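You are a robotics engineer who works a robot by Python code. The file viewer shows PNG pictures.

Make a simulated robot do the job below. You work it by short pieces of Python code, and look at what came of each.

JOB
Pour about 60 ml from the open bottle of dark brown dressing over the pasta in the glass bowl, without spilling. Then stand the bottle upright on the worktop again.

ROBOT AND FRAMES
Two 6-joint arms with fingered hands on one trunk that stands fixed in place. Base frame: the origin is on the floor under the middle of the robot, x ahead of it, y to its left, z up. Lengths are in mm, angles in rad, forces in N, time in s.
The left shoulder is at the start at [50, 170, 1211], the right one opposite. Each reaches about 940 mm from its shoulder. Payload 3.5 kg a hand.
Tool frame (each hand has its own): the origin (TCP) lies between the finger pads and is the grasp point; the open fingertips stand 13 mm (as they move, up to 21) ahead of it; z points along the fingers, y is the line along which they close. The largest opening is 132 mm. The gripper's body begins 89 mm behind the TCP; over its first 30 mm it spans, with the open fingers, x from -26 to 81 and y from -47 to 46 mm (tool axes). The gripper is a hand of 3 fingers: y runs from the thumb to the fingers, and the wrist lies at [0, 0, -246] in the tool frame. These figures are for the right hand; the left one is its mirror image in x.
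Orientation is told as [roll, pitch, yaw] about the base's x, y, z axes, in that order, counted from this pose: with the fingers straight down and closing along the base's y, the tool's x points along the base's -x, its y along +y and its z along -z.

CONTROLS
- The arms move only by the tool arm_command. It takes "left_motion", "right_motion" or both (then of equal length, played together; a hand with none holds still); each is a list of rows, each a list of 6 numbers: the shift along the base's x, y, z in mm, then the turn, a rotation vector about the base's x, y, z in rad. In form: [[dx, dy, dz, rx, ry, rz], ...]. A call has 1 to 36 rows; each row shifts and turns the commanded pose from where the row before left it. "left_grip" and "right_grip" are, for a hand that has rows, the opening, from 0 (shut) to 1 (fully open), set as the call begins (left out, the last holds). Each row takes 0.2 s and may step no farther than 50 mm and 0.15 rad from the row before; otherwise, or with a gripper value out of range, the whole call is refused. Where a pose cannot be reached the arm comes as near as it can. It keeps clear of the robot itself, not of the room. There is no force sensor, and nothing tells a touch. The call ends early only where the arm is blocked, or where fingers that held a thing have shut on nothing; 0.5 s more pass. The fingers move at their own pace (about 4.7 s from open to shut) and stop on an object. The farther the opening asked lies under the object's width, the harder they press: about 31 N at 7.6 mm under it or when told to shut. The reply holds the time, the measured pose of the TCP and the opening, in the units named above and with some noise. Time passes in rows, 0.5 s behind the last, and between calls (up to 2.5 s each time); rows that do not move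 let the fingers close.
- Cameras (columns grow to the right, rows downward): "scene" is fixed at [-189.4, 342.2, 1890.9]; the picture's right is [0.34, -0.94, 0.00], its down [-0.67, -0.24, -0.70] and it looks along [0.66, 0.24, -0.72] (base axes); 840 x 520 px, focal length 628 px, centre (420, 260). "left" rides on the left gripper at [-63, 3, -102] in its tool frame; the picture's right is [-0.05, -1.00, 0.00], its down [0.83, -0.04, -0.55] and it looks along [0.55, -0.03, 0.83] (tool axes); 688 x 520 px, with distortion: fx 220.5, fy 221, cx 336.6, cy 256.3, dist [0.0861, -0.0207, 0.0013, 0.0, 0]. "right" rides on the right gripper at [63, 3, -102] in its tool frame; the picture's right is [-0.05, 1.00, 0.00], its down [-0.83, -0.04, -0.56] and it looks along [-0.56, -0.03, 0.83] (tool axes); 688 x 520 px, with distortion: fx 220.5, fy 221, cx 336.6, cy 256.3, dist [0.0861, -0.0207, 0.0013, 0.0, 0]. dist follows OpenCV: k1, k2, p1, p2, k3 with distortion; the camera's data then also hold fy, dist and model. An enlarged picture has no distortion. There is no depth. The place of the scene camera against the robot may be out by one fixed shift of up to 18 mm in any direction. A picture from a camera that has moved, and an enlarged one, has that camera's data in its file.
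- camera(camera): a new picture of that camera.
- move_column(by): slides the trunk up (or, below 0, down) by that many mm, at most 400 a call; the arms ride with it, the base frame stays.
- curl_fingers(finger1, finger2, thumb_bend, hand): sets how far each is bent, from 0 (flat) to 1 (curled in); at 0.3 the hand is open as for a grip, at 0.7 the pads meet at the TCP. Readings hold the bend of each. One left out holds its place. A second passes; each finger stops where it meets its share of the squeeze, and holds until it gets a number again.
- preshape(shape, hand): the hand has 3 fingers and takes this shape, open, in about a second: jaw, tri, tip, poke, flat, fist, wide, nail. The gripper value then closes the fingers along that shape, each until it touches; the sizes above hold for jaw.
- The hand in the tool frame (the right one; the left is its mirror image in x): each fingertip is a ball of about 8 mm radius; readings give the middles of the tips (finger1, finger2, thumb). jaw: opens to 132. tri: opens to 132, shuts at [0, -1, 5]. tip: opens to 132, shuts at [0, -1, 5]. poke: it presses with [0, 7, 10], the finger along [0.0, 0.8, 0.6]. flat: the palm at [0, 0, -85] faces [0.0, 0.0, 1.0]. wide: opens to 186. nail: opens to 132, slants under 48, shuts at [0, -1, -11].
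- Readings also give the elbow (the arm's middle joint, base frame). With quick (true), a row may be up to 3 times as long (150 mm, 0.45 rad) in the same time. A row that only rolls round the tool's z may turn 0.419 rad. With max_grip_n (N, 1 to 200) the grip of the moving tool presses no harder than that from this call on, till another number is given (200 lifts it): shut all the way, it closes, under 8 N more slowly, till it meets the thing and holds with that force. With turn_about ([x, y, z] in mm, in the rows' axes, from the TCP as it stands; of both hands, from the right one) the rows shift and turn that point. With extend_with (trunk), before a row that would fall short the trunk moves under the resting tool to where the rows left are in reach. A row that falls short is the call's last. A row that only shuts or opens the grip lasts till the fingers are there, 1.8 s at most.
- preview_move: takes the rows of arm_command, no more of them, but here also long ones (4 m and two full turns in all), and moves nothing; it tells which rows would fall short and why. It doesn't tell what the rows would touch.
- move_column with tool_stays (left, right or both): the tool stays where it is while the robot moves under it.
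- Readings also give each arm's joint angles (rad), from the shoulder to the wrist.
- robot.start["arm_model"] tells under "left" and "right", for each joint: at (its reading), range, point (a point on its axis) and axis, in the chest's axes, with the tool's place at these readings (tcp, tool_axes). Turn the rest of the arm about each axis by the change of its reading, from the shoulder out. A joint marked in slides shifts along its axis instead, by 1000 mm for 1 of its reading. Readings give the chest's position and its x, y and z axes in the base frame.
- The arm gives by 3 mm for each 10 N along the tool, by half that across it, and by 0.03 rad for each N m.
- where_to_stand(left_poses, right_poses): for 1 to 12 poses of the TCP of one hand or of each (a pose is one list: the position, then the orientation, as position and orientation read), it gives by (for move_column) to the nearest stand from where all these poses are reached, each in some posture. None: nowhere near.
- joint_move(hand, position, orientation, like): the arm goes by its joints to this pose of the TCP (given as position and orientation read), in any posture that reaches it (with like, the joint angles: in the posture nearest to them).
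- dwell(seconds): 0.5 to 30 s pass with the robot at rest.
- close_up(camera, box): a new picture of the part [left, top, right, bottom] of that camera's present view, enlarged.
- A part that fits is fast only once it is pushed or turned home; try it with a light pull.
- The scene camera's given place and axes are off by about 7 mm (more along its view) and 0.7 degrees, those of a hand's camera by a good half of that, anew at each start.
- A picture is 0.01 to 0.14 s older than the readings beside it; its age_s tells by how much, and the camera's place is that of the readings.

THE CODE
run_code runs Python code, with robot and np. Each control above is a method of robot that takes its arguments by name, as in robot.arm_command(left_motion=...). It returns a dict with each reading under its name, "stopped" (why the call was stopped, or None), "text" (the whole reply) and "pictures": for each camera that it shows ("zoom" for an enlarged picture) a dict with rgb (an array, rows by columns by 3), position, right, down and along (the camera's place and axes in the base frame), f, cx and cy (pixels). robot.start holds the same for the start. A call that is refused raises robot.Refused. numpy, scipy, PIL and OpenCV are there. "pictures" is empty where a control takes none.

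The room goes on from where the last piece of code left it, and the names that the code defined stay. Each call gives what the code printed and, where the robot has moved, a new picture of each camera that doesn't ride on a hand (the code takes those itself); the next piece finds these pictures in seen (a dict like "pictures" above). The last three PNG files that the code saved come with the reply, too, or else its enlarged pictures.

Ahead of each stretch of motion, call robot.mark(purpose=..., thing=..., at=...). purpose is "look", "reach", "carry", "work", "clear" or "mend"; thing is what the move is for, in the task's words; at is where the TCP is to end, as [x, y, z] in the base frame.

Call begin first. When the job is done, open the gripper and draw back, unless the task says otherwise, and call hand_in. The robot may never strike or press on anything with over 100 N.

Request:
begin()

```text
The code runs in /workdir/runs/start0.
time: 0.0
left_position: [390.8, 545.6, 1201.6]
left_orientation: [0.0, -0.001, 0.0]
left_opening: 132.1
left_shape: jaw
left_bend: [0.3, 0.3, 0.3]
left_fingertips: [[-11.5, 74.1, 4.9], [12.7, 74.0, 5.7], [-0.2, -74.7, 4.2]]
left_joint angles: [0.834, 2.011, 0.0, 0.138, 0.0, -2.011, 0.737]
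left_elbow: [328.8, 478.0, 1406.0]
right_position: [610.7, 90.5, 1237.3]
right_orientation: [0.0, -0.002, -0.001]
right_opening: 131.9
right_shape: jaw
right_bend: [0.3, 0.3, 0.3]
right_fingertips: [[12.1, 74.8, 4.9], [-12.7, 74.5, 4.5], [0.2, -75.5, 3.9]]
right_joint angles: [-0.433, 1.99, 0.0, 0.257, 0.0, -1.988, -1.136]
right_elbow: [526.5, 49.2, 1447.7]
trunk travel left (down, up): [-696.0, 14.0]
chest position: [-1.5, 0.9, 1209.8]
chest axes: [[1.0, 0.0, 0.0], [0.0, 1.0, -0.0007], [0.0, 0.0007, 1.0]]
at 0 s; pictures: scene
```

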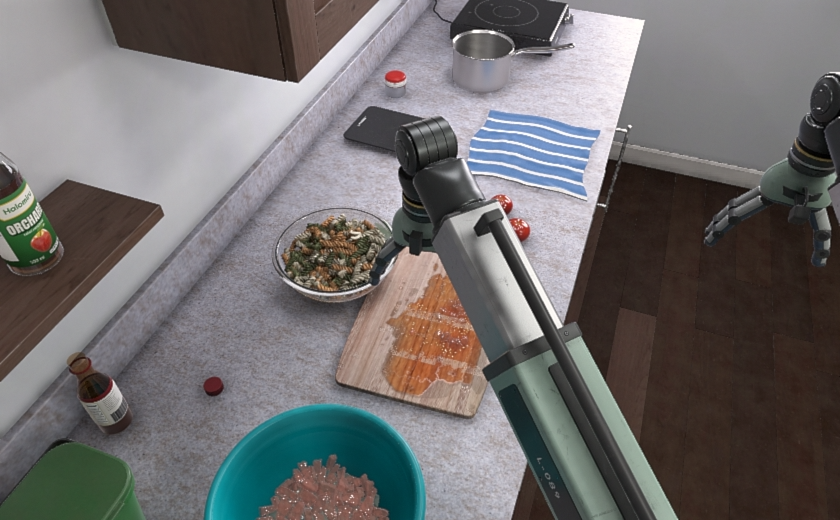

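```python
import json
print({k:v for k,v in robot.start.items() if k not in('pictures',)})
from PIL import Image
def show(p,name):
    Image.fromarray(p['rgb']).save(name)
def meta(p): return {k:v for k,v in p.items() if k!='rgb'}
S0=robot.start['pictures']['scene'];print(meta(S0))
r=robot.camera(camera='left');L0=r['pictures']['left'];print(meta(L0));show(L0,'l0.png')
r=robot.camera(camera='right');R0=r['pictures']['right'];print(meta(R0));show(R0,'r0.png')
r=robot.close_up(camera='scene',box=[30,335,190,445]);Z0=r['pictures']['zoom'];print(meta(Z0),Z0['rgb'].shape);show(Z0,'z0.png')
```

```text
{'stopped': None, 'text': 'time: 0.0\nleft_position: [390.8, 545.6, 1201.6]\nleft_orientation: [0.0, -0.001, 0.0]\nleft_opening: 132.1\nleft_shape: jaw\nleft_bend: [0.3, 0.3, 0.3]\nleft_fingertips: [[-11.5, 74.1, 4.9], [12.7, 74.0, 5.7], [-0.2, -74.7, 4.2]]\nleft_joint angles: [0.834, 2.011, 0.0, 0.138, 0.0, -2.011, 0.737]\nleft_elbow: [328.8, 478.0, 1406.0]\nright_position: [610.7, 90.5, 1237.3]\nright_orientation: [0.0, -0.002, -0.001]\nright_opening: 131.9\nright_shape: jaw\nright_bend: [0.3, 0.3, 0.3]\nright_fingertips: [[12.1, 74.8, 4.9], [-12.7, 74.5, 4.5], [0.2, -75.5, 3.9]]\nright_joint angles: [-0.433, 1.99, 0.0, 0.257, 0.0, -1.988, -1.136]\nright_elbow: [526.5, 49.2, 1447.7]\ntrunk travel left (down, up): [-696.0, 14.0]\nchest position: [-1.5, 0.9, 1209.8]\nchest axes: [[1.0, 0.0, 0.0], [0.0, 1.0, -0.0007], [0.0, 0.0007, 1.0]]', 'time': 0.0, 'left_position': [390.8, 545.6, 1201.6], 'left_orientation': [0.0, -0.001, 0.0], 'left_opening': 132.1, 'left_shape': 'jaw', 'left_bend': [0.3, 0.3, 0.3], 'left_fingertips': [[-11.5, 74.1, 4.9], [12.7, 74.0, 5.7], [-0.2, -74.7, 4.2]], 'left_joint angles': [0.834, 2.011, 0.0, 0.138, 0.0, -2.011, 0.737], 'left_elbow': [328.8, 478.0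, 1406.0], 'right_position': [610.7, 90.5, 1237.3], 'right_orientation': [0.0, -0.002, -0.001], 'right_opening': 131.9, 'right_shape': 'jaw', 'right_bend': [0.3, 0.3, 0.3], 'right_fingertips': [[12.1, 74.8, 4.9], [-12.7, 74.5, 4.5], [0.2, -75.5, 3.9]], 'right_joint angles': [-0.433, 1.99, 0.0, 0.257, 0.0, -1.988, -1.136], 'right_elbow': [526.5, 49.2, 1447.7], 'trunk travel left (down, up)': [-696.0, 14.0], 'chest position': [-1.5, 0.9, 1209.8], 'chest axes': [[1.0, 0.0, 0.0], [0.0, 1.0, -0.0007], [0.0, 0.0007, 1.0]], 'arm_model': {'left': {'at': [0.83339, 2.01097, 0.00017, 0.13875, 0.0, -2.00992, 0.73723], 'range': [[-1.8675, 1.8675], [0.66323, 2.40855], [0.0, 0.0], [0.0, 0.27925], [-2.86234, 2.86234], [-2.00713, 2.00713], [-3.00197, 3.00197]], 'point': [[50.0, 169.2, -129.2], [50.0, 169.1, 0.8], [232.4, 369.9, 128.8], [328.9, 476.1, 196.5], [328.9, 476.1, 196.5], [389.8, 543.1, 239.2], [389.8, 543.2, 174.2]], 'axis': [[0.0, -0.0007, 1.0], [0.7403, -0.6723, -0.0005], [0.0, 0.0, 0.0], [0.6082, 0.6694, 0.4266], [-0.6082, -0.6694, -0.4266], [0.7403, -0.6723, -0.0005], [-0.0007, -0.0014, 1.0]], 'slides': [False, False, False, True, False, False, False], 'tcp': [389.9, 543.4, -7.2], 'tool_axes': [[-1.0, 0.0001, -0.0007], [0.0001, 1.0, 0.0014], [0.0007, 0.0014, -1.0]]}, 'right': {'at': [-0.43337, 1.98915, 0.0, 0.25656, 0.00087, -1.9881, -1.13656], 'range': [[-1.8675, 1.8675], [0.66323, 2.40855], [0.0, 0.0], [0.0, 0.27925], [-2.86234, 2.86234], [-2.00713, 2.00713], [-3.00197, 3.00197]], 'point': [[50.0, -170.8, -129.4], [50.0, -170.9, 0.6], [298.7, -55.9, 122.6], [528.0, 50.2, 235.0], [528.0, 50.2, 235.0], [610.9, 88.5, 275.7], [611.0, 88.6, 210.7]], 'axis': [[0.0, 0.0007, -1.0], [0.42, -0.9075, -0.0007], [0.0, 0.0, 0.0], [0.8292, 0.3835, 0.4066], [0.8292, 0.3835, 0.4066], [0.4203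, -0.9074, -0.0014], [0.0007, 0.0019, -1.0]], 'slides': [False, False, False, True, False, False, False], 'tcp': [611.1, 89.0, 29.3], 'tool_axes': [[-1.0, 0.0005, -0.0007], [0.0004, 1.0, 0.0019], [0.0007, 0.0019, -1.0]]}}}
{'position': array([-189.4,  342.2, 1890.9]), 'right': array([ 0.3384, -0.941 ,  0.    ]), 'down': array([-0.6737, -0.2423, -0.6981]), 'along': array([ 0.657 ,  0.2362, -0.716 ]), 'f': 627.5, 'cx': 420.0, 'cy': 260.0, 'age_s': 0.122}
{'position': array([ 454.3,  550. , 1304.8]), 'right': array([ 5.250e-02, -9.987e-01, -9.000e-04]), 'down': array([-0.8305, -0.0441,  0.5554]), 'along': array([-0.5547, -0.0283, -0.8316]), 'f': 220.5, 'cx': 336.6, 'cy': 256.3, 'fy': 221.0, 'dist': array([ 0.0861, -0.0207,  0.0013,  0.    ,  0.    ]), 'model': 'radial', 'age_s': 0.037}
{'position': array([ 547.9,   93.3, 1340.6]), 'right': array([5.080e-02, 9.987e-01, 7.000e-04]), 'down': array([ 0.831 , -0.0426,  0.5546]), 'along': array([ 0.554 , -0.0276, -0.8321]), 'f': 220.5, 'cx': 336.6, 'cy': 256.3, 'fy': 221.0, 'dist': array([ 0.0861, -0.0207,  0.0013,  0.    ,  0.    ]), 'model': 'radial', 'age_s': 0.042}
{'position': array([-189.4,  342.2, 1890.9]), 'right': array([ 0.3384, -0.941 ,  0.    ]), 'down': array([-0.6737, -0.2423, -0.6981]), 'along': array([ 0.657 ,  0.2362, -0.716 ]), 'f': 2966.5, 'cx': 1885.5, 'cy': -354.5, 'age_s': 0.122} (520, 840, 3)
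at 0 s; pictures: l0.png, r0.png, z0.png
```

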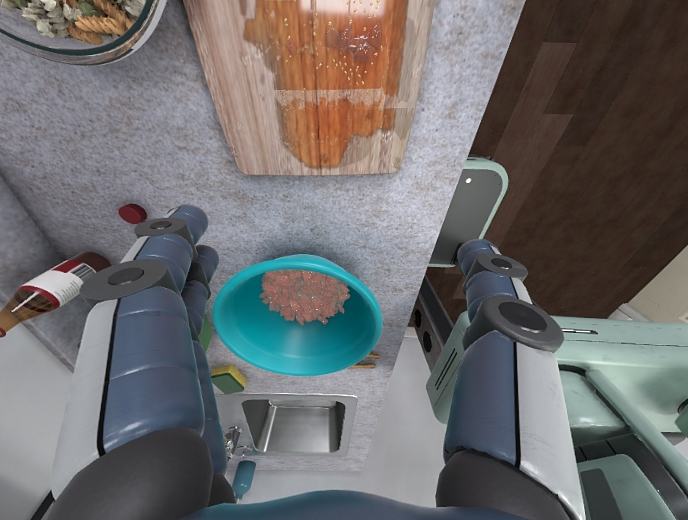

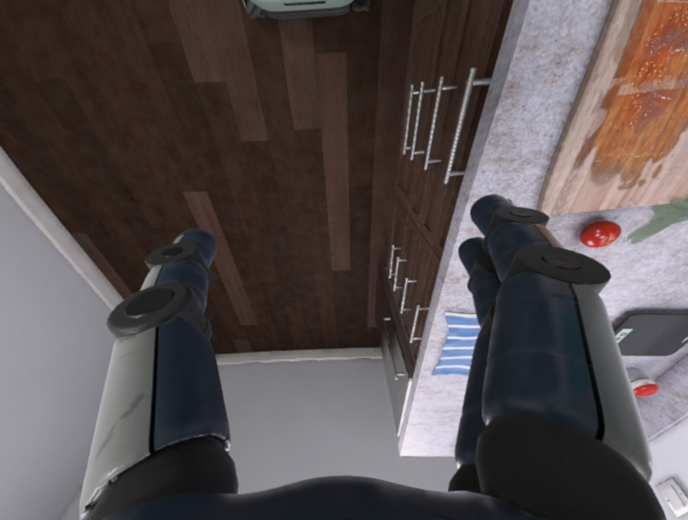

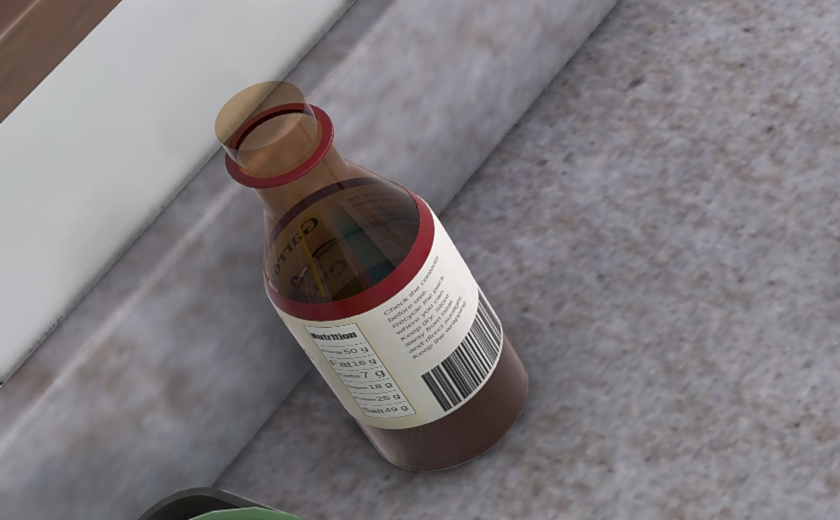

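```python
import cv2
from scipy.spatial.transform import Rotation as Rot
np.set_printoptions(precision=3,suppress=True,linewidth=150)
def ray(p,u,v):
    if 'dist' in p and p.get('dist') is not None:
        K=np.array([[p['f'],0,p['cx']],[0,p.get('fy',p['f']),p['cy']],[0,0,1]])
        x,y=cv2.undistortPointsIter(np.array([[[u,v]]],float),K,np.array(p['dist'],float),None,None,(3,100,1e-9))[0,0]
    else:
        x=(u-p['cx'])/p['f'];y=(v-p['cy'])/p.get('fy',p['f'])
    d=np.array(p['along'])+x*np.array(p['right'])+y*np.array(p['down'])
    return np.array(p['position'],float),d/np.linalg.norm(d)
def proj(p,P):
    P=np.atleast_2d(P)-np.array(p['position'])
    z=P@np.array(p['along']);x=P@np.array(p['right'])/z;y=P@np.array(p['down'])/z
    if 'dist' in p and p.get('dist') is not None:
        k1,k2,p1,p2,k3=p['dist'];r2=x*x+y*y;s=1+k1*r2+k2*r2**2+k3*r2**3
        x,y=x*s+2*p1*x*y+p2*(r2+2*x*x),y*s+p1*(r2+2*y*y)+2*p2*x*y
    return np.stack([p['cx']+p['f']*x,p['cy']+p.get('fy',p['f'])*y],1)
def onz(p,u,v,z):
    o,d=ray(p,u,v);return o+d*(z-o[2])/d[2]
def tri(*obs):
    A=np.zeros((3,3));b=np.zeros(3);rs=[ray(*o) for o in obs]
    for o,d in rs:
        M=np.eye(3)-np.outer(d,d);A+=M;b+=M@o
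    P=np.linalg.solve(A,b)
    return P,[round(float(np.linalg.norm(np.cross(P-o,d))),1) for o,d in rs]
def zoom(cam,box,name=None):
    z=robot.close_up(camera=cam,box=[int(b) for b in box])['pictures']['zoom']
    if name: show(z,name)
    return z
ZL0=zoom('left',[0,225,160,345],'zl0.png');print(meta(ZL0))
ZB0=zoom('scene',[255,200,425,310],'zb0.png')
ZL1=zoom('left',[0,0,290,240],'zl1.png')
```

```text
{'position': array([ 454.3,  550. , 1304.8]), 'right': array([ 0.052, -0.999, -0.001]), 'down': array([-0.831, -0.044,  0.555]), 'along': array([-0.555, -0.028, -0.832]), 'f': 998.6, 'cx': 1423.7, 'cy': 136.1, 'age_s': 0.037}
at 0 s; pictures: zl0.png, zb0.png, zl1.png
```

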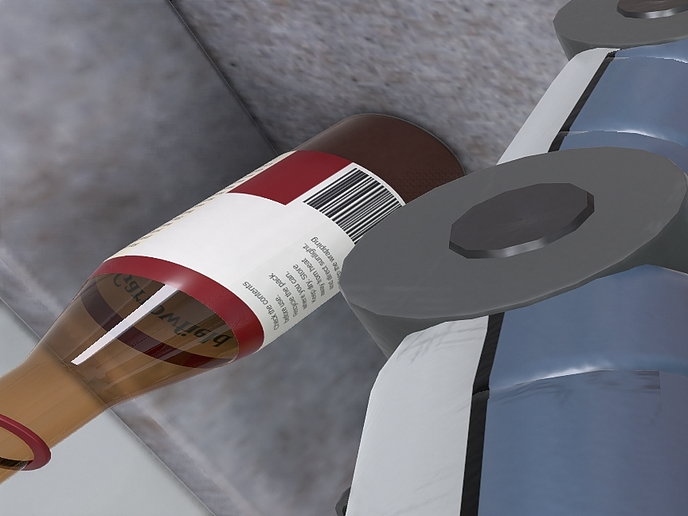

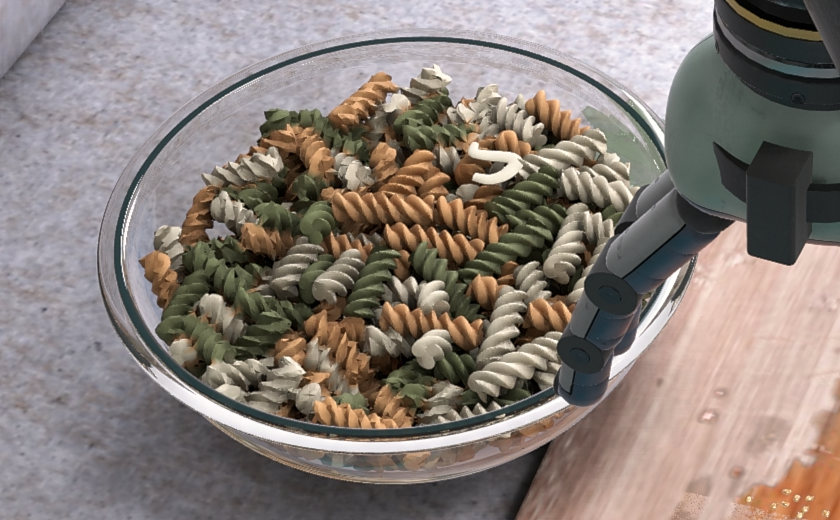

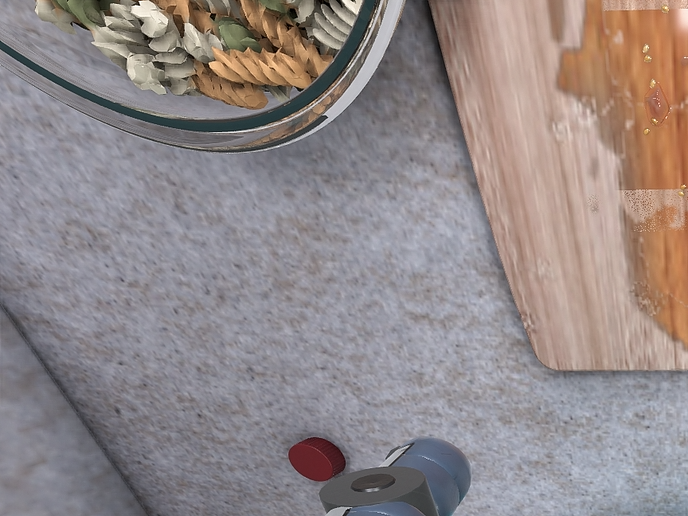

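```python
print('cap',tri((S0,213,383.5),(ZL1,312,460)))
print('board',tri((S0,338,381),(L0,245,173)),tri((S0,472,416),(L0,396,172)))
print('tomato',tri((S0,518,230),(R0,600,234)),tri((S0,501,205),(R0,600,234)))
print('cloth',tri((S0,587,198),(R0,445,312)),tri((S0,600,130),(R0,432,375)))
print('counter corner',tri((S0,645,19),(R0,399,456)))
print('barcode corner',tri((Z0,421,375),(ZL0,355,244)), tri((Z0,442,414),(ZL0,403,205)))
Z1=zoom('scene',[0,140,260,520],'z1.png')
Z2=zoom('scene',[180,360,260,410],'z2.png')
Z3=zoom('scene',[0,330,300,520],'z3.png')
```

```text
cap (array([273.573, 900.582, 930.545]), [2.8, 2.8])
board (array([356.364, 694.126, 929.   ]), [1.3, 1.3]) (array([371.347, 448.946, 926.596]), [0.6, 0.6])
tomato (array([ 731.978,  466.801, 1039.446]), [3.0, 3.0]) (array([ 762.334,  506.21 , 1034.004]), [29.3, 29.3])
cloth (array([1015.149,  356.207,  929.281]), [2.9, 2.9]) (array([1307.871,  370.256,  931.362]), [1.9, 1.9])
counter corner (array([2037.659,  327.466,  925.456]), [4.4, 4.4])
barcode corner (array([ 146.852, 1007.013,  967.163]), [2.1, 2.1]) (array([ 146.71 , 1009.74 ,  939.152]), [2.1, 2.1])
at 0 s; pictures: z1.png, z2.png, z3.png
```

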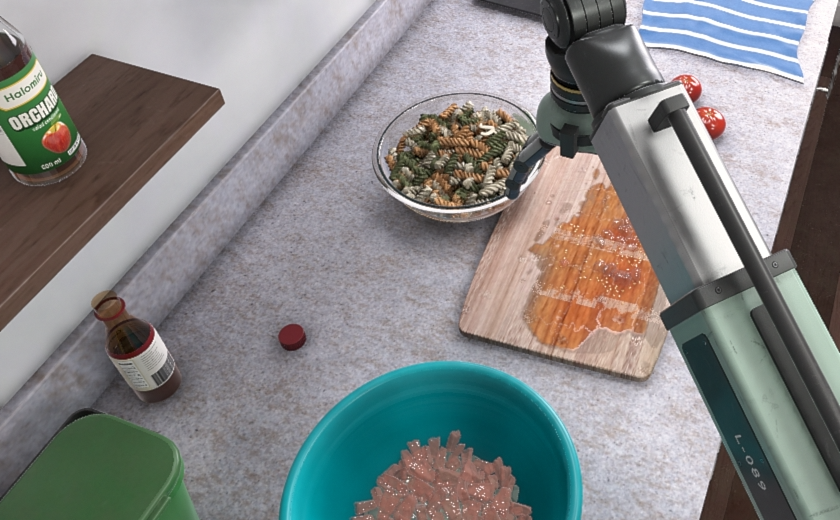

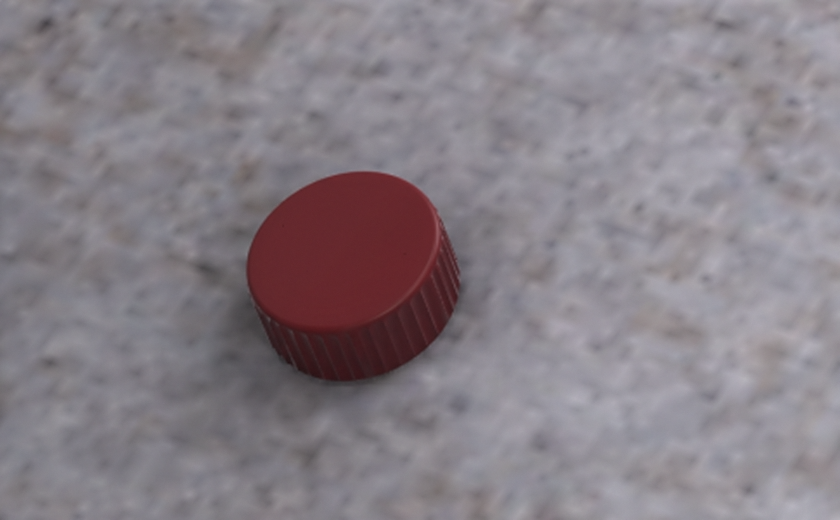

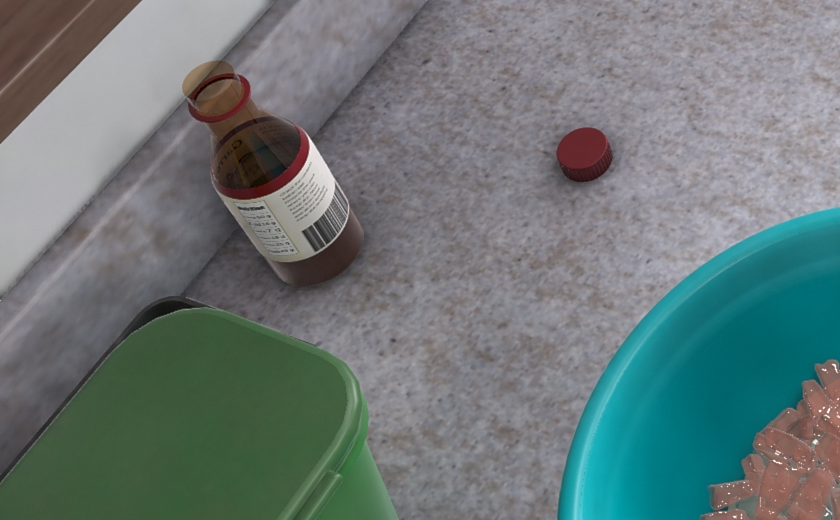

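```python
def ortho(p,z,xr,yr,s=1.0):
    xs=np.arange(xr[0],xr[1],s);ys=np.arange(yr[1],yr[0],-s)
    X,Y=np.meshgrid(xs,ys);P=np.stack([X.ravel(),Y.ravel(),np.full(X.size,z)],1)
    uv=proj(p,P).astype(np.float32)
    return cv2.remap(p['rgb'],uv[:,0].reshape(X.shape),uv[:,1].reshape(X.shape),cv2.INTER_LINEAR)
def grid(im,xr,yr,s=1.0,st=100):
    im=im.copy()
    for x in range(int(np.ceil(xr[0]/st))*st,xr[1],st):
        u=int((x-xr[0])/s);cv2.line(im,(u,0),(u,im.shape[0]),(255,255,0),1);cv2.putText(im,str(x),(u+2,12),0,0.4,(255,0,0))
    for y in range(int(np.ceil(yr[0]/st))*st,yr[1],st):
        v=int((yr[1]-y)/s);cv2.line(im,(0,v),(im.shape[1],v),(255,255,0),1);cv2.putText(im,str(y),(2,v-2),0,0.4,(255,0,0))
    return im
xr=(-150,850);yr=(350,1200)
Image.fromarray(grid(ortho(S0,912,xr,yr),xr,yr)).save('o1.png')
Image.fromarray(grid(ortho(L0,912,xr,yr),xr,yr)).save('o2.png')
ZL2=zoom('left',[160,230,420,440],'zl2.png')
```

```text
at 0 s; pictures: o1.png, o2.png, zl2.png
```

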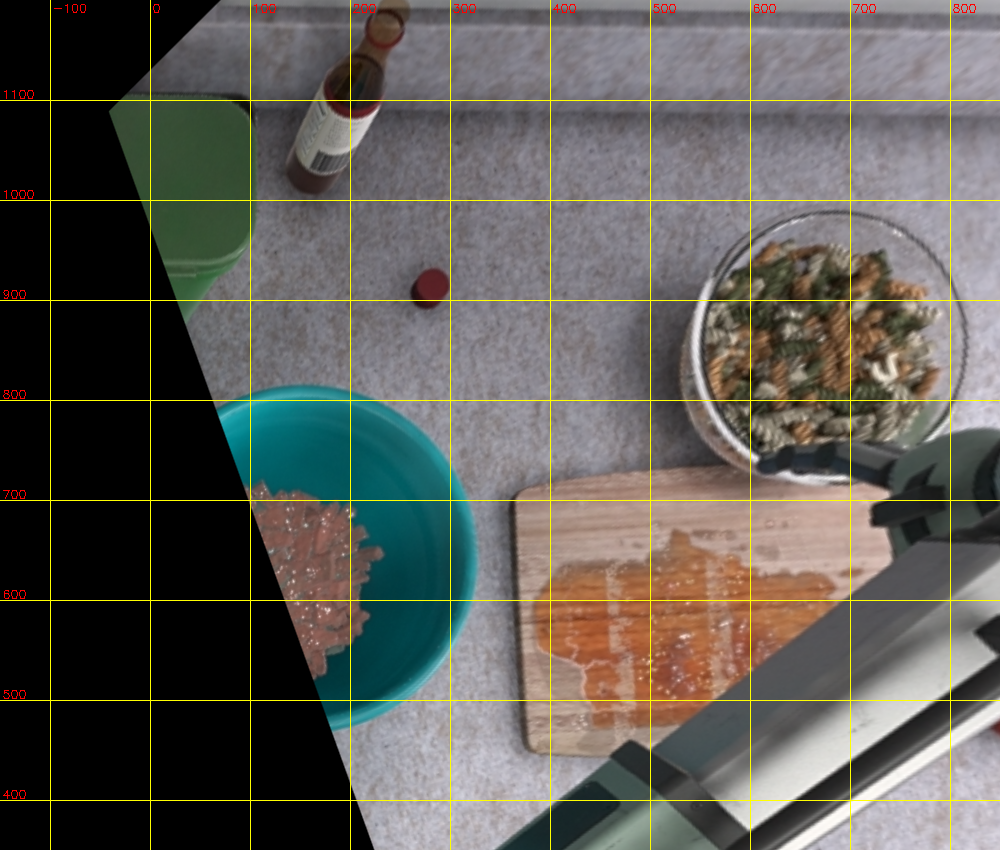

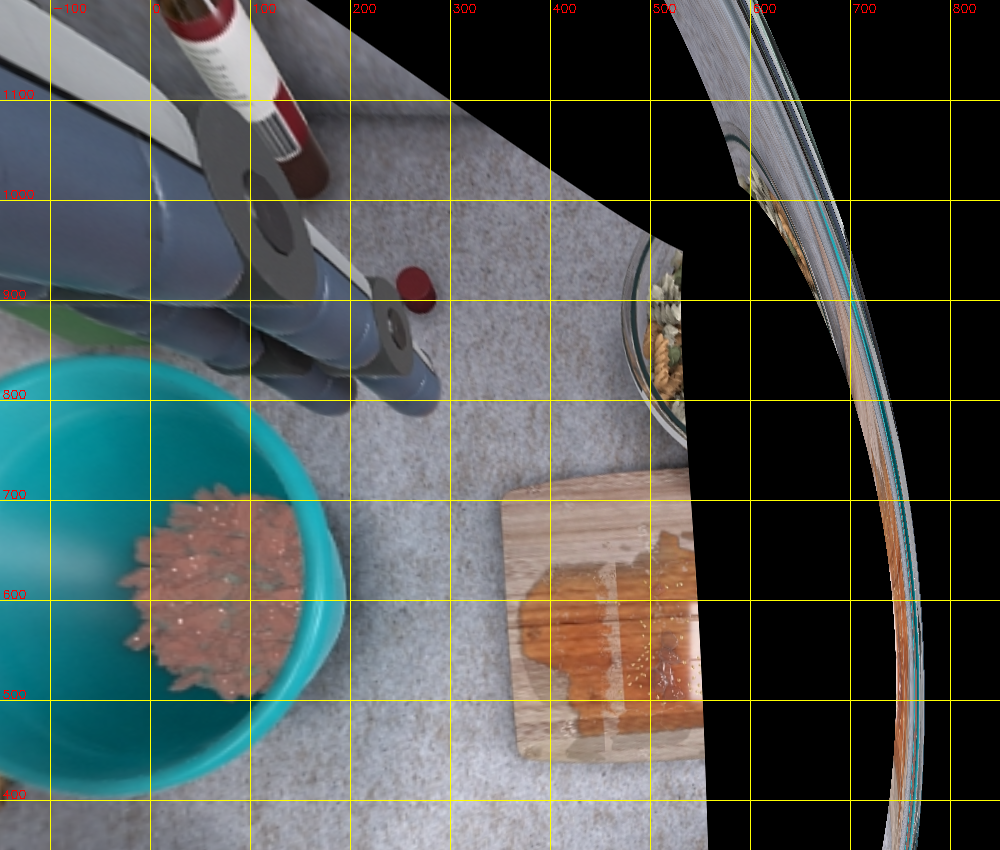

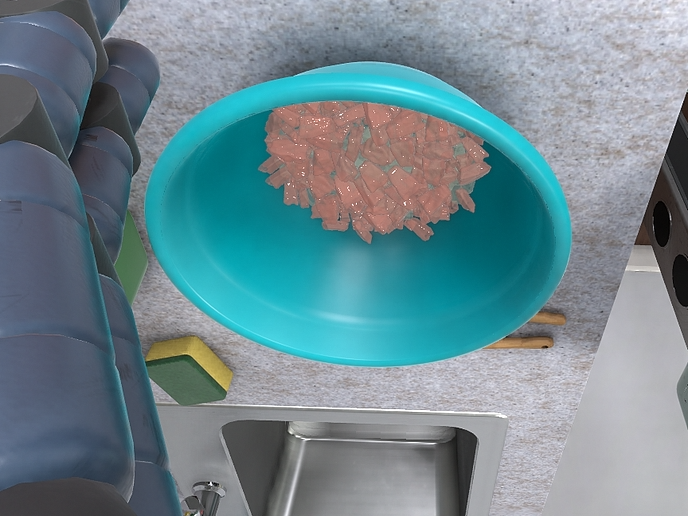

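```python
def zoom_at(cam,p,P,half):
    uv=proj(p,P)[0];W=p['rgb'].shape[1];H=p['rgb'].shape[0]
    hx=half*W/H
    l=max(0,min(W-2*hx,uv[0]-hx));t=max(0,min(H-2*half,uv[1]-half))
    return zoom(cam,[l,t,l+2*hx,t+2*half])
def hp(im):
    g=cv2.cvtColor(im,cv2.COLOR_RGB2GRAY).astype(np.float32)
    return cv2.GaussianBlur(g,(0,0),1.5)-cv2.GaussianBlur(g,(0,0),10)
def match(pa,pb,P,w=25,sr=25,s=0.5):
    x,y,z=P
    a=hp(ortho(pa,z,(x-w,x+w),(y-w,y+w),s));b=hp(ortho(pb,z,(x-w-sr,x+w+sr),(y-w-sr,y+w+sr),s))
    c=cv2.matchTemplate(b,a,cv2.TM_CCOEFF_NORMED);_,m,_,loc=cv2.minMaxLoc(c)
    return m,np.array([loc[0]*s-sr,-(loc[1]*s-sr),0])
M_SL=[];M_SR=[]
for P in [(250,1030),(330,1010),(350,930),(420,920),(350,850),(420,800),(340,770),(310,420),(420,410),(480,410),(220,1000),(280,450)]:
    P=np.array([*P,912.])
    a=zoom_at('scene',S0,P,45);b=zoom_at('left',L0,P,50)
    m,d=match(a,b,P);print(P,round(m,2),d)
    if m>0.4: M_SL.append((proj(S0,P)[0],proj(L0,P+d)[0]))
for P in [(450,410),(500,405),(900,400),(950,450),(1400,400),(1500,450),(980,400)]:
    P=np.array([*P,912.])
    a=zoom_at('scene',S0,P,45);b=zoom_at('right',R0,P,45)
    m,d=match(a,b,P,sr=35);print(P,round(m,2),d)
    if m>0.4: M_SR.append((proj(S0,P)[0],proj(R0,P+d)[0]))
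```

```text
[ 250. 1030.  912.] 0.95 [-7. -5.  0.]
[ 330. 1010.  912.] 0.97 [-7.  -4.5  0. ]
[350. 930. 912.] 0.98 [-6.  -3.5  0. ]
[420. 920. 912.] 0.98 [-6. -3.  0.]
[350. 850. 912.] 0.96 [-5.5 -2.5  0. ]
[420. 800. 912.] 0.97 [-4.5 -2.   0. ]
[340. 770. 912.] 0.98 [-4.5 -2.5  0. ]
[310. 420. 912.] 0.96 [-1.5 -3.   0. ]
[420. 410. 912.] 0.19 [-0.5 -2.5  0. ]
[480. 410. 912.] 0.25 [  1.  -19.5   0. ]
[ 220. 1000.  912.] 0.95 [-6.5 -5.   0. ]
[280. 450. 912.] 0.97 [-2. -3.  0.]
[450. 410. 912.] 0.24 [ 35. -27.   0.]
[500. 405. 912.] 0.15 [ 6. -4.  0.]
[900. 400. 912.] 0.19 [1.  8.5 0. ]
[950. 450. 912.] 0.29 [-25.5  -4.5   0. ]
[1400.  400.  912.] 0.95 [-1.5 10.   0. ]
[1500.  450.  912.] 0.96 [-1.5 11.   0. ]
[980. 400. 912.] 0.36 [-3.  6.  0.]
at 0 s; pictures: 047_zoom.png, 048_zoom.png, 049_zoom.png
```

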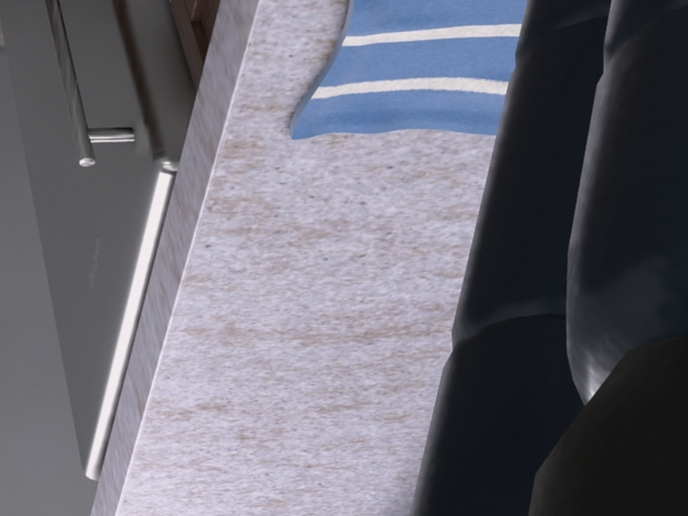

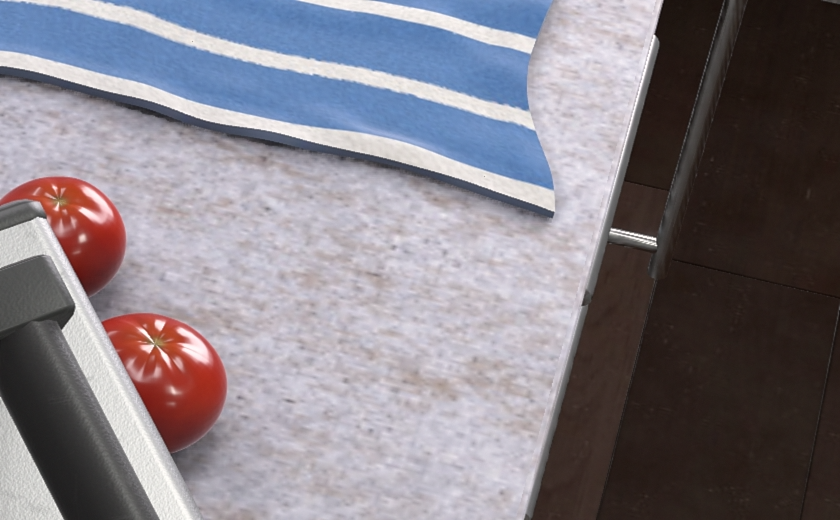

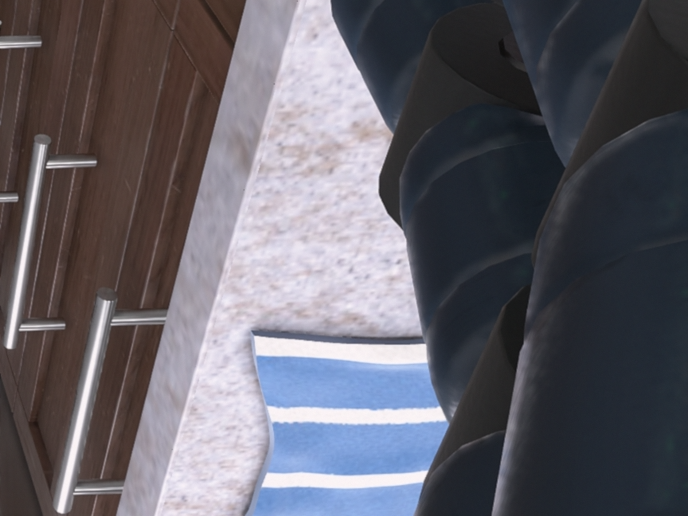

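```python
from scipy.optimize import least_squares
for P in [(850,375),(900,370),(950,365),(750,375),(1700,400),(1900,400),(700,370)]:
    P=np.array([*P,912.])
    a=zoom_at('scene',S0,P,45);b=zoom_at('right',R0,P,45)
    m,d=match(a,b,P,w=18,sr=25);print(P,round(m,2),d)
    if m>0.6: M_SR.append((proj(S0,P)[0],proj(R0,P+d)[0]))
M_LR=[]
for P in [(450,380),(500,380),(520,410),(420,380)]:
    P=np.array([*P,912.])
    a=zoom_at('left',L0,P,45);b=zoom_at('right',R0,P,45)
    m,d=match(a,b,P,w=18,sr=25);print('LR',P,round(m,2),d)
    if m>0.6: M_LR.append((proj(L0,P)[0],proj(R0,P+d)[0]))
def adj(p,c):
    q=dict(p);A=np.stack([p['right'],p['down'],p['along']],1)
    U,_,Vt=np.linalg.svd(A);A=U@Vt
    q['position']=np.array(p['position'])+A@c[:3]
    B=A@Rot.from_rotvec(c[3:6]).as_matrix()
    q['right'],q['down'],q['along']=B.T
    return q
def res(x):
    cs,cl,cr,z=x[:6],x[6:12],x[12:18],x[18]
    s,l,r=adj(S0,cs),adj(L0,cl),adj(R0,cr);o=[]
    for a,b in M_SL:o+=list((onz(s,*a,z)-onz(l,*b,z))[:2]/0.4)
    for a,b in M_SR:o+=list((onz(s,*a,z)-onz(r,*b,z))[:2]/0.6)
    for a,b in M_LR:o+=list((onz(l,*a,z)-onz(r,*b,z))[:2]/0.6)
    o+=list(cs[:3]/10)+list(cs[3:]/0.009)+list(cl[:3]/3)+list(cl[3:]/0.005)+list(cr[:3]/3)+list(cr[3:]/0.005)
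    return np.array(o)
f=least_squares(res,np.r_[np.zeros(18),912],x_scale=np.r_[([1]*3+[.001]*3)*3,1])
print(f.x,f.cost,np.sqrt(np.diag(np.linalg.inv(f.jac.T@f.jac))))
CS,CL,CR,ZT=f.x[:6],f.x[6:12],f.x[12:18],f.x[18]
show(S0,'s0.png')
```

```text
[850. 375. 912.] 0.28 [-3. 24.  0.]
[900. 370. 912.] 0.38 [-3.   5.5  0. ]
[950. 365. 912.] 0.94 [-3.  6.  0.]
[750. 375. 912.] 0.24 [-24.   9.   0.]
[1700.  400.  912.] 0.88 [ 0. 13.  0.]
[1900.  400.  912.] 0.91 [ 2.  14.5  0. ]
[700. 370. 912.] 0.3 [-19.5   3.5   0. ]
LR [450. 380. 912.] 0.2 [12.  2.  0.]
LR [500. 380. 912.] 0.97 [-5.  4.  0.]
LR [520. 410. 912.] 0.97 [-5.   3.5  0. ]
LR [420. 380. 912.] 1.0 [ 1.  15.5  0. ]
[  0.089   1.995  20.244   0.003  -0.001  -0.007   2.853   1.16    2.68    0.007  -0.009  -0.      2.658   2.577  -1.906   0.001   0.     -0.001
 921.765] 146.2087907607463 [4.093 3.716 6.416 0.003 0.003 0.003 2.654 2.276 2.28  0.003 0.003 0.003 2.656 2.32  2.317 0.001 0.004 0.003 3.93 ]
at 0 s; pictures: s0.png
```

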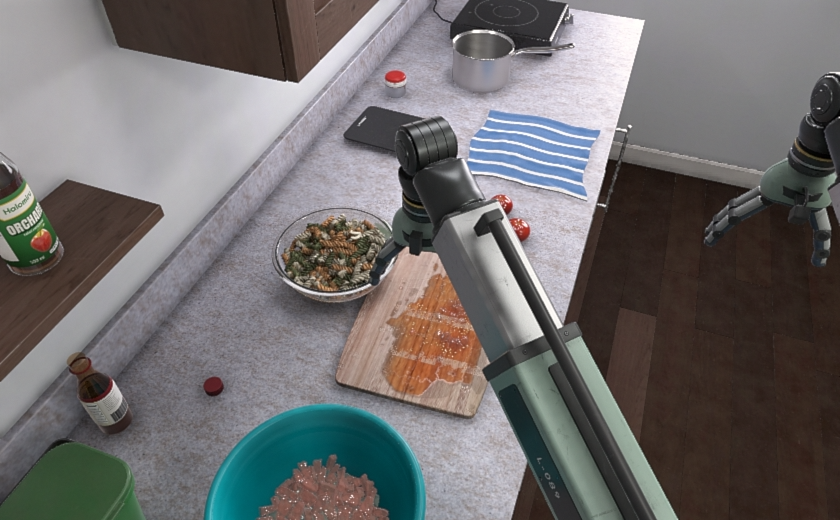

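```python
M_LR=M_LR[:2]
f=least_squares(res,np.r_[np.zeros(18),912],x_scale=np.r_[([1]*3+[.001]*3)*3,1])
print(f.x,f.cost,np.sqrt(np.diag(np.linalg.inv(f.jac.T@f.jac))))
CS,CL,CR,ZT=f.x[:6],f.x[6:12],f.x[12:18],f.x[18]
s=lambda p:adj(p,CS);l=lambda p:adj(p,CL);rr=lambda p:adj(p,CR)
def circ(obs,x0,z=None):
    def r(x):
        zz=x[2] if z is None else z
        return [np.linalg.norm(onz(p,u,v,zz)[:2]-x[:2])-x[3] for p,pts in obs for u,v in pts]
    g=least_squares(r,x0);return g.x,np.round(g.fun,1)
print('teal',circ([(s(S0),[(205,512),(222,463),(260,424),(322,404),(380,416),(413,451),(426,500)]),(l(ZL2),[(145,210),(190,125),(350,74),(500,120),(571,235),(500,338),(370,365),(220,322)])],[100,600,1050,150]))
print('glass',circ([(s(ZB0),[(97,255),(150,142),(270,58),(430,29),(560,55),(640,105),(130,350),(250,434),(400,453),(520,432),(660,335)]),(l(ZL1),[(0,63),(100,121),(225,153),(320,128),(380,62),(404,2)])],[620,800,1000,120]))
print('ring',circ([(s(Z0),[(225,160),(252,187),(300,175),(333,133),(315,106)]),(l(ZL0),[(0,415),(30,429),(50,455),(30,470)])],[150,1020,1060,17]))
print('labeltop',circ([(s(Z0),[(270,280),(320,304),(380,284),(415,240),(418,205),(360,178),(300,200)]),(l(ZL0),[(95,274),(140,277),(190,298),(228,330),(238,356),(200,367),(130,345),(85,298)])],[150,1020,1020,27]))
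print('bottom',circ([(s(Z0),[(385,456),(430,471),(480,457),(520,418),(529,385)]),(l(ZL0),[(350,116),(385,115),(430,134),(462,165)])],[150,1020,915,27]))
print('cap',tri((s(Z2),343,251),(l(ZL1),312,460)))
print('wall base',onz(s(Z0),600,20,ZT),onz(s(Z0),215,485,ZT),onz(s(S0),420,20,ZT))
```

```text
[ -2.778   1.437   2.019  -0.      0.     -0.009   0.36    1.203   1.494   0.002  -0.003  -0.001   0.303   1.979   0.364  -0.     -0.002   0.002
 914.837] 3.0999704679925046 [4.158 3.739 6.516 0.003 0.003 0.003 2.658 2.297 2.3   0.003 0.003 0.003 2.661 2.328 2.356 0.001 0.004 0.003 3.957]
teal (array([ 109.031,  600.657, 1034.344,  152.607]), array([-1.4, -0.3, -0.1, -1.5,  1.1, -1.4, -1.5, -0.5, -1.1,  3.4,  2. , -1.9,  0.4,  1.5,  1.2]))
glass (array([ 591.506,  803.534, 1006.589,  126.539]), array([ 0.3, -1.1,  1.2,  1.3, -0.5, -1.8, -0.9, -0.3, -0.2,  1.7,  0.5,  0.2,  0.3, -0.1, -0.5, -0.3,  0. ]))
ring (array([-113506.538, -314322.967,    1069.477,  335209.908]), array([ 12.4,  -4.2, -11.8,  -4.8,   9.8,   3.8,  -3.5,  -5.6,   3.9]))
labeltop (array([ 155.18 , 1021.514, 1026.128,   24.672]), array([-0.3,  0.7,  1.2, -0. ,  0.2, -0.1,  0.6,  1.2,  0.1, -1.1, -1.3,  0.5, -0.4, -0.5, -0.8]))
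bottom (array([ 155.094, 1020.961,  918.415,   27.201]), array([-0.2, -0.1,  0.4,  0.2, -0.4,  0.3, -0. , -0.3,  0.1]))
cap (array([270.812, 901.947, 926.959]), [0.4, 0.4])
wall base [ 320.592 1082.008  914.837] [ 100.225 1081.04   914.837] [1790.436 1063.829  914.837]
at 0 s; pictures: none, as the robot has not moved
```

```python
def ony(p,u,v,y):
    o,d=ray(p,u,v);return o+d*(y-o[1])/d[1]
B0=np.array([155.1,1021.2])
def axis_pt(p,u,v,B=B0):
    o,d=ray(p,u,v);t=((B-o[:2])@d[:2])/(d[:2]@d[:2]);P=o+t*d
    return round(P[2]-ZT,1),round(float(np.linalg.norm(P[:2]-B)),1)
print('mouth',[axis_pt(s(Z0),*q) for q in [(260,115),(216,134),(303,95)]])
print('ring',[axis_pt(s(Z0),*q) for q in [(278,145),(226,168),(331,122)]])
print('neck base',[axis_pt(s(Z0),*q) for q in [(260,200),(340,155)]],[axis_pt(l(ZL0),*q) for q in [(35,352),(103,410)]])
print('backsplash top',ony(s(Z0),430,15,1081),ony(s(Z0),0,455,1081))
zb=ony(s(Z0),0,455,1081)[2];print('wall',onz(s(Z0),0,382,zb),onz(s(Z0),355,0,zb))
W=1101
a=ony(s(Z1),93,54,W);print('shelf wall',a,'front',onz(s(Z1),220,90,a[2]),onz(s(Z1),0,315,a[2]))
fr=onz(s(Z1),220,90,a[2]);print('under',ony(s(Z1),225,103,fr[1]))
a=ony(s(S0),118,45,W-5);print('cab',a,onz(s(S0),297,81,a[2]))
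print('bin',onz(l(ZL2),147,263,ZT),onz(l(ZL2),128,210,ZT),onz(l(ZL2),130,305,ZT))
for z in (1080,1110,1140,1170): print(z,[onz(s(Z3),*q,z)[:2] for q in [(170,296),(215,308),(330,352),(367,410),(300,519),(0,487)]])
print([onz(s(Z3),*q,z) for q in [(399,519)] for z in (915,960,1000,1050)])
ZBt=zoom('scene',[50,345,150,440],'z0.png')
ZLt=zoom('left',[0,270,85,340],'zl0.png')
```

```text
mouth [(np.float64(183.4), 0.2), (np.float64(185.9), 13.4), (np.float64(182.0), 13.1)]
ring [(np.float64(167.2), 0.7), (np.float64(170.2), 16.5), (np.float64(164.6), 15.7)]
neck base [(np.float64(149.0), 13.7), (np.float64(148.5), 12.8)] [(np.float64(139.2), 14.6), (np.float64(144.8), 12.4)]
backsplash top [ 257.761 1081.     996.317] [  55.917 1081.    1011.163]
wall [  76.85  1101.205 1011.163] [ 246.356 1099.106 1011.163]
shelf wall [ 333.409 1101.    1288.837] front [ 331.65   932.497 1288.837] [  29.743  928.235 1288.837]
under [ 331.716  932.497 1270.378]
cab [ 510.33  1096.    1422.294] [ 512.414  786.841 1422.294]
bin [-76.577 855.533 914.837] [  5.756 853.886 914.837] [-154.035  893.893  914.837]
1080 [array([ 48.102, 961.456]), array([ 50.68 , 935.223]), array([ 51.248, 864.687]), array([ 32.595, 827.975]), array([-22.145, 823.242]), array([-58.774, 965.812])]
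1110 [array([ 39.268, 938.578]), array([ 41.75 , 913.319]), array([ 42.297, 845.4  ]), array([ 24.336, 810.05 ]), array([-28.373, 805.493]), array([-63.643, 942.773])]
1140 [array([ 30.433, 915.701]), array([ 32.819, 891.415]), array([ 33.345, 826.113]), array([ 16.076, 792.126]), array([-34.602, 787.744]), array([-68.511, 919.734])]
1170 [array([ 21.598, 892.823]), array([ 23.889, 869.511]), array([ 24.393, 806.827]), array([  7.817, 774.202]), array([-40.83 , 769.996]), array([-73.38 , 896.695])]
[array([ 31.342, 868.796, 915.   ]), array([ 21.111, 844.58 , 960.   ]), array([  12.017,  823.054, 1000.   ]), array([   0.649,  796.147, 1050.   ])]
at 0 s; pictures: z0.png, zl0.png
```

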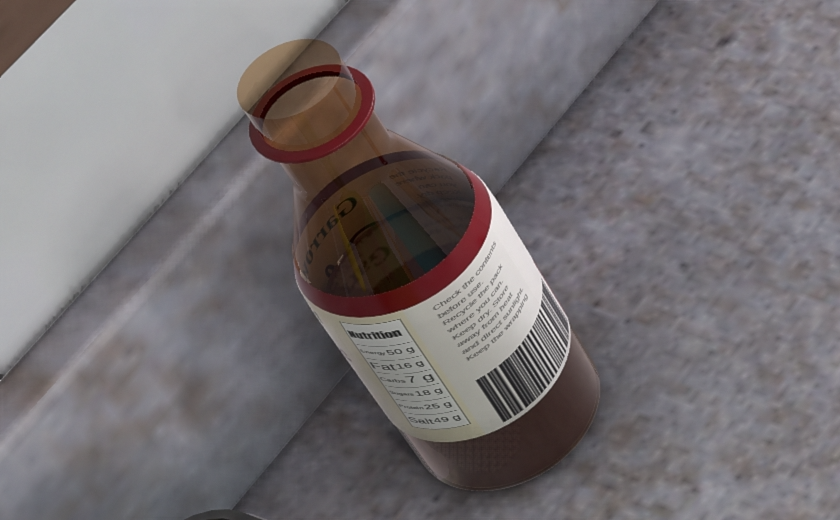

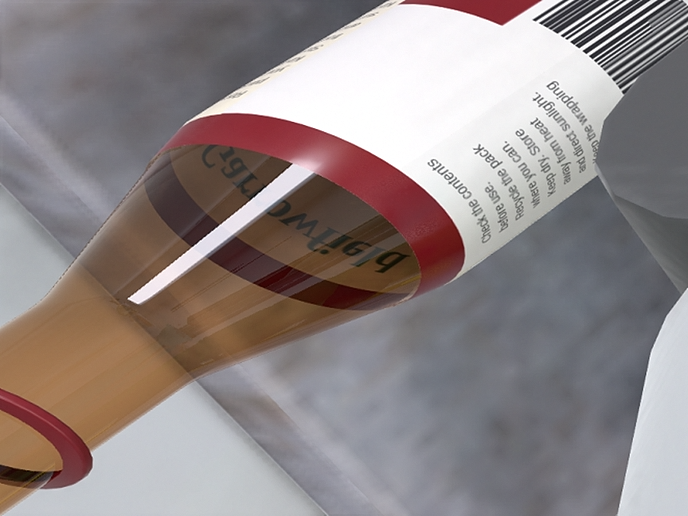

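```python
def enh(p,box,name,g=0.5,k=3,gain=1.0):
    im=p['rgb'][box[1]:box[3],box[0]:box[2]].astype(float)/255
    im=np.clip(im*gain,0,1)**g
    im=cv2.resize((im*255).astype(np.uint8),None,fx=k,fy=k,interpolation=cv2.INTER_CUBIC)
    Image.fromarray(im).save(name);return im
zs=[zoom('scene',[70,362,122,410]) for i in range(6)]
ZA=dict(zs[0]);ZA['rgb']=np.mean([z['rgb'] for z in zs],0)
enh(ZA,(100,0,740,520),'e0.png',g=0.7,k=2,gain=3);
```

```text
at 0 s; pictures: e0.png
```

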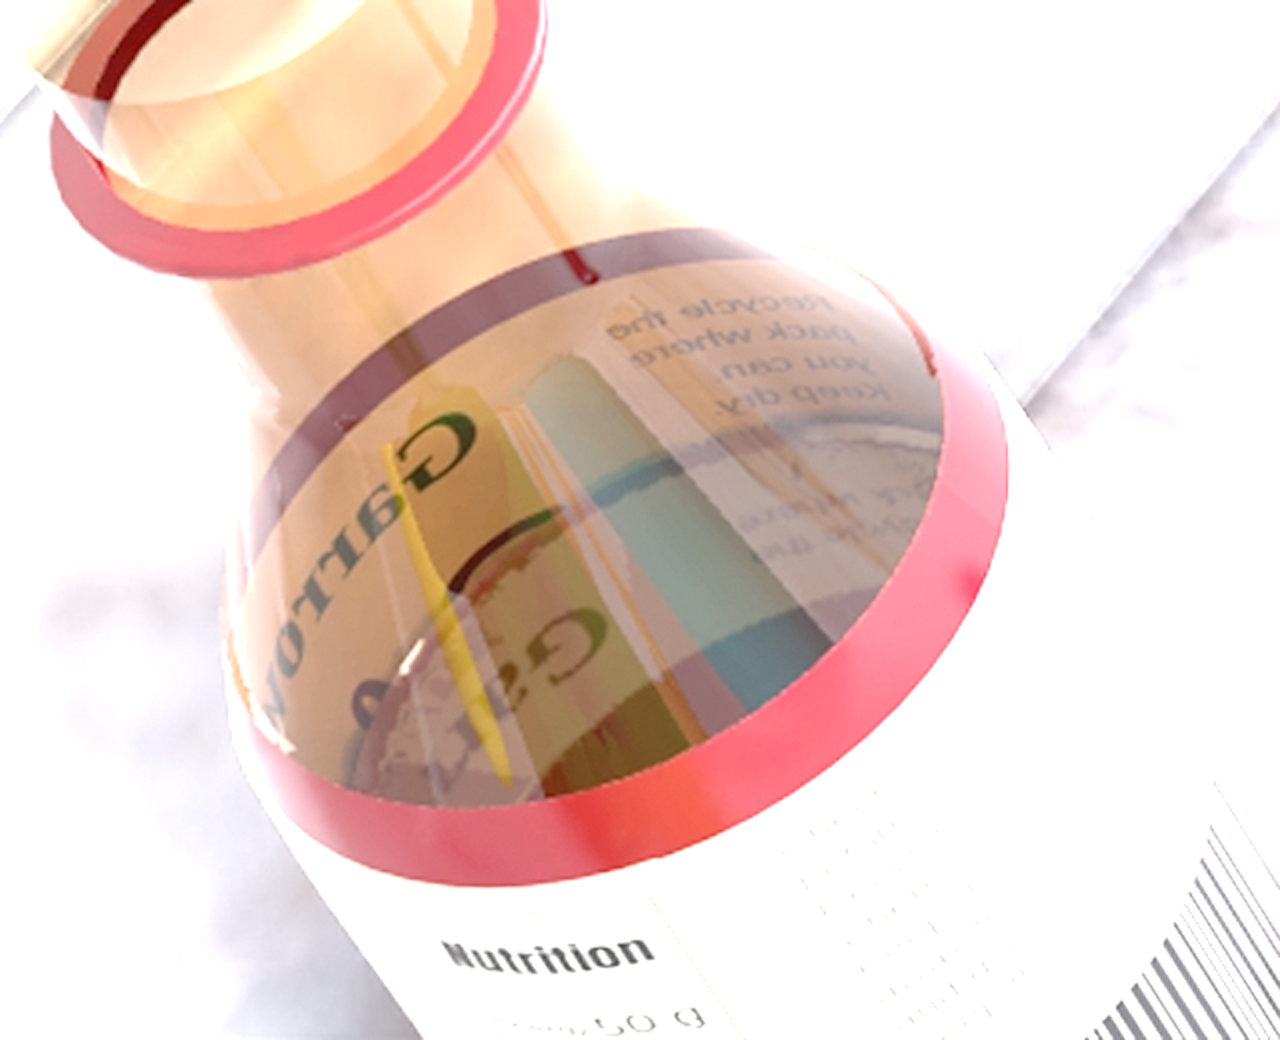

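```python
cv_=lambda pts:[(100+x/2,y/2) for x,y in pts]
def ringfit(p,pts,B=B0,z0=90,r0=25):
    g=least_squares(lambda x:[np.linalg.norm(onz(p,u,v,ZT+x[0])[:2]-B)-x[1] for u,v in pts],[z0,r0]);return g.x,np.round(g.fun,1)
print('liq',ringfit(s(ZA),cv_([(345,775),(395,660),(460,572),(540,512),(650,460),(800,412),(930,412)])))
print('label top',ringfit(s(ZA),cv_([(232,610),(270,465),(400,335),(560,252),(700,228),(880,290),(942,420),(890,580),(700,745),(480,806),(320,775),(250,700)])))
print('red low',ringfit(s(ZA),cv_([(300,485),(420,368),(600,278),(740,257),(1008,470),(930,660),(700,840),(490,886),(320,840)])))
print('red low refl',ringfit(s(ZA),cv_([(545,768),(600,720),(700,655),(800,606),(865,590)])))
print('mouth',ringfit(s(ZBt),[(237,95),(255,60),(300,40),(335,48),(342,65),(320,100),(275,119),(248,113)],z0=183,r0=13))
print('ring',ringfit(s(ZBt),[(248,135),(262,153),(290,159),(335,143),(365,115),(373,92),(358,68)],z0=168,r0=16))
print('label bottom',ringfit(s(ZBt),[(405,434),(445,442),(500,429),(545,394),(568,355),(572,325)],z0=30,r0=27))
print('bottom',ringfit(s(ZBt),[(440,480),(480,490),(530,479),(575,445),(597,408),(600,385)],z0=0,r0=27))
def sil(p,u,v,B=B0):
    o,d=ray(p,u,v);t=((B-o[:2])@d[:2])/(d[:2]@d[:2]);P=o+t*d
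    return round(float(P[2]-ZT),1),round(float(np.linalg.norm(P[:2]-B)),1)
print([sil(s(ZBt),*q) for q in [(400,430),(340,342),(300,282),(560,310),(520,237),(490,190),(281,168),(376,116)]])
print([sil(l(ZLt),*q) for q in [(390,2),(280,68),(190,124),(160,153),(100,232),(48,297),(2,325),(590,190),(470,268),(415,298),(300,337),(192,379),(100,443)]])
def draw_bottle(p,prof,base,ax,name,k=2,extra=None):
    im=cv2.resize(p['rgb'].astype(np.uint8),None,fx=k,fy=k,interpolation=cv2.INTER_CUBIC)
    ax=np.array(ax,float);e1=np.cross(ax,[0.3,1,0.1]);e1/=np.linalg.norm(e1);e2=np.cross(ax,e1)
    t=np.linspace(0,2*np.pi,60)
    for h,r_ in prof:
        uv=proj(p,np.array(base)+h*ax+r_*(np.outer(np.cos(t),e1)+np.outer(np.sin(t),e2)))*k
        cv2.polylines(im,[np.round(uv*16).astype(np.int32)],True,(0,255,0),1,cv2.LINE_AA,4)
    Image.fromarray(im).save(name)
prof=[(3,27),(28,27),(105,27),(112,25),(145,13),(168,16),(183,13)]
draw_bottle(s(ZBt),prof,[*B0,ZT],[0,0,1],'d0.png');draw_bottle(l(ZLt),prof,[*B0,ZT],[0,0,1],'d1.png')
```

```text
liq (array([82.502, 27.841]), array([-0.3, -0.1,  0.5,  0.2, -0.6,  0.1,  0.3]))
label top (array([111.329,  24.857]), array([-0.2,  0.4,  0. ,  0.1, -0. , -0.6, -0.3, -0. ,  0.1,  0.2,  0.3,  0. ]))
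red low (array([104.423,  27.159]), array([ 0.1,  0.1,  0. , -0.2, -0.2, -0.3,  0.2,  0.3,  0.1]))
red low refl (array([54.703, 31.432]), array([ 0.4,  0.2, -0.2,  0. , -0.4]))
mouth (array([183.315,  13.433]), array([ 0.3,  0.1, -0.4, -0.1, -0.1, -0.3,  0.2,  0.3]))
ring (array([168.805,  16.423]), array([ 0.1,  0.4,  0.4, -0.4, -0.2,  0. , -0.4]))
label bottom (array([35.638, 28.479]), array([ 0.2,  0.1,  0.4, -0.3, -0.4, -0. ]))
bottom (array([ 4.354, 27.239]), array([ 0.3,  0.1,  0.3, -0.2, -0.2, -0.3]))
[(26.5, 27.5), (76.7, 27.0), (108.8, 26.5), (35.2, 26.7), (75.4, 27.8), (101.0, 27.5), (153.9, 14.2), (152.9, 12.7)]
[(60.3, 27.7), (85.0, 27.6), (103.7, 27.2), (111.2, 25.5), (128.8, 18.9), (142.7, 14.0), (150.3, 14.2), (71.6, 29.1), (99.8, 27.0), (110.7, 25.2), (127.8, 18.0), (143.5, 12.6), (160.1, 12.4)]
at 0 s; pictures: d0.png, d1.png
```

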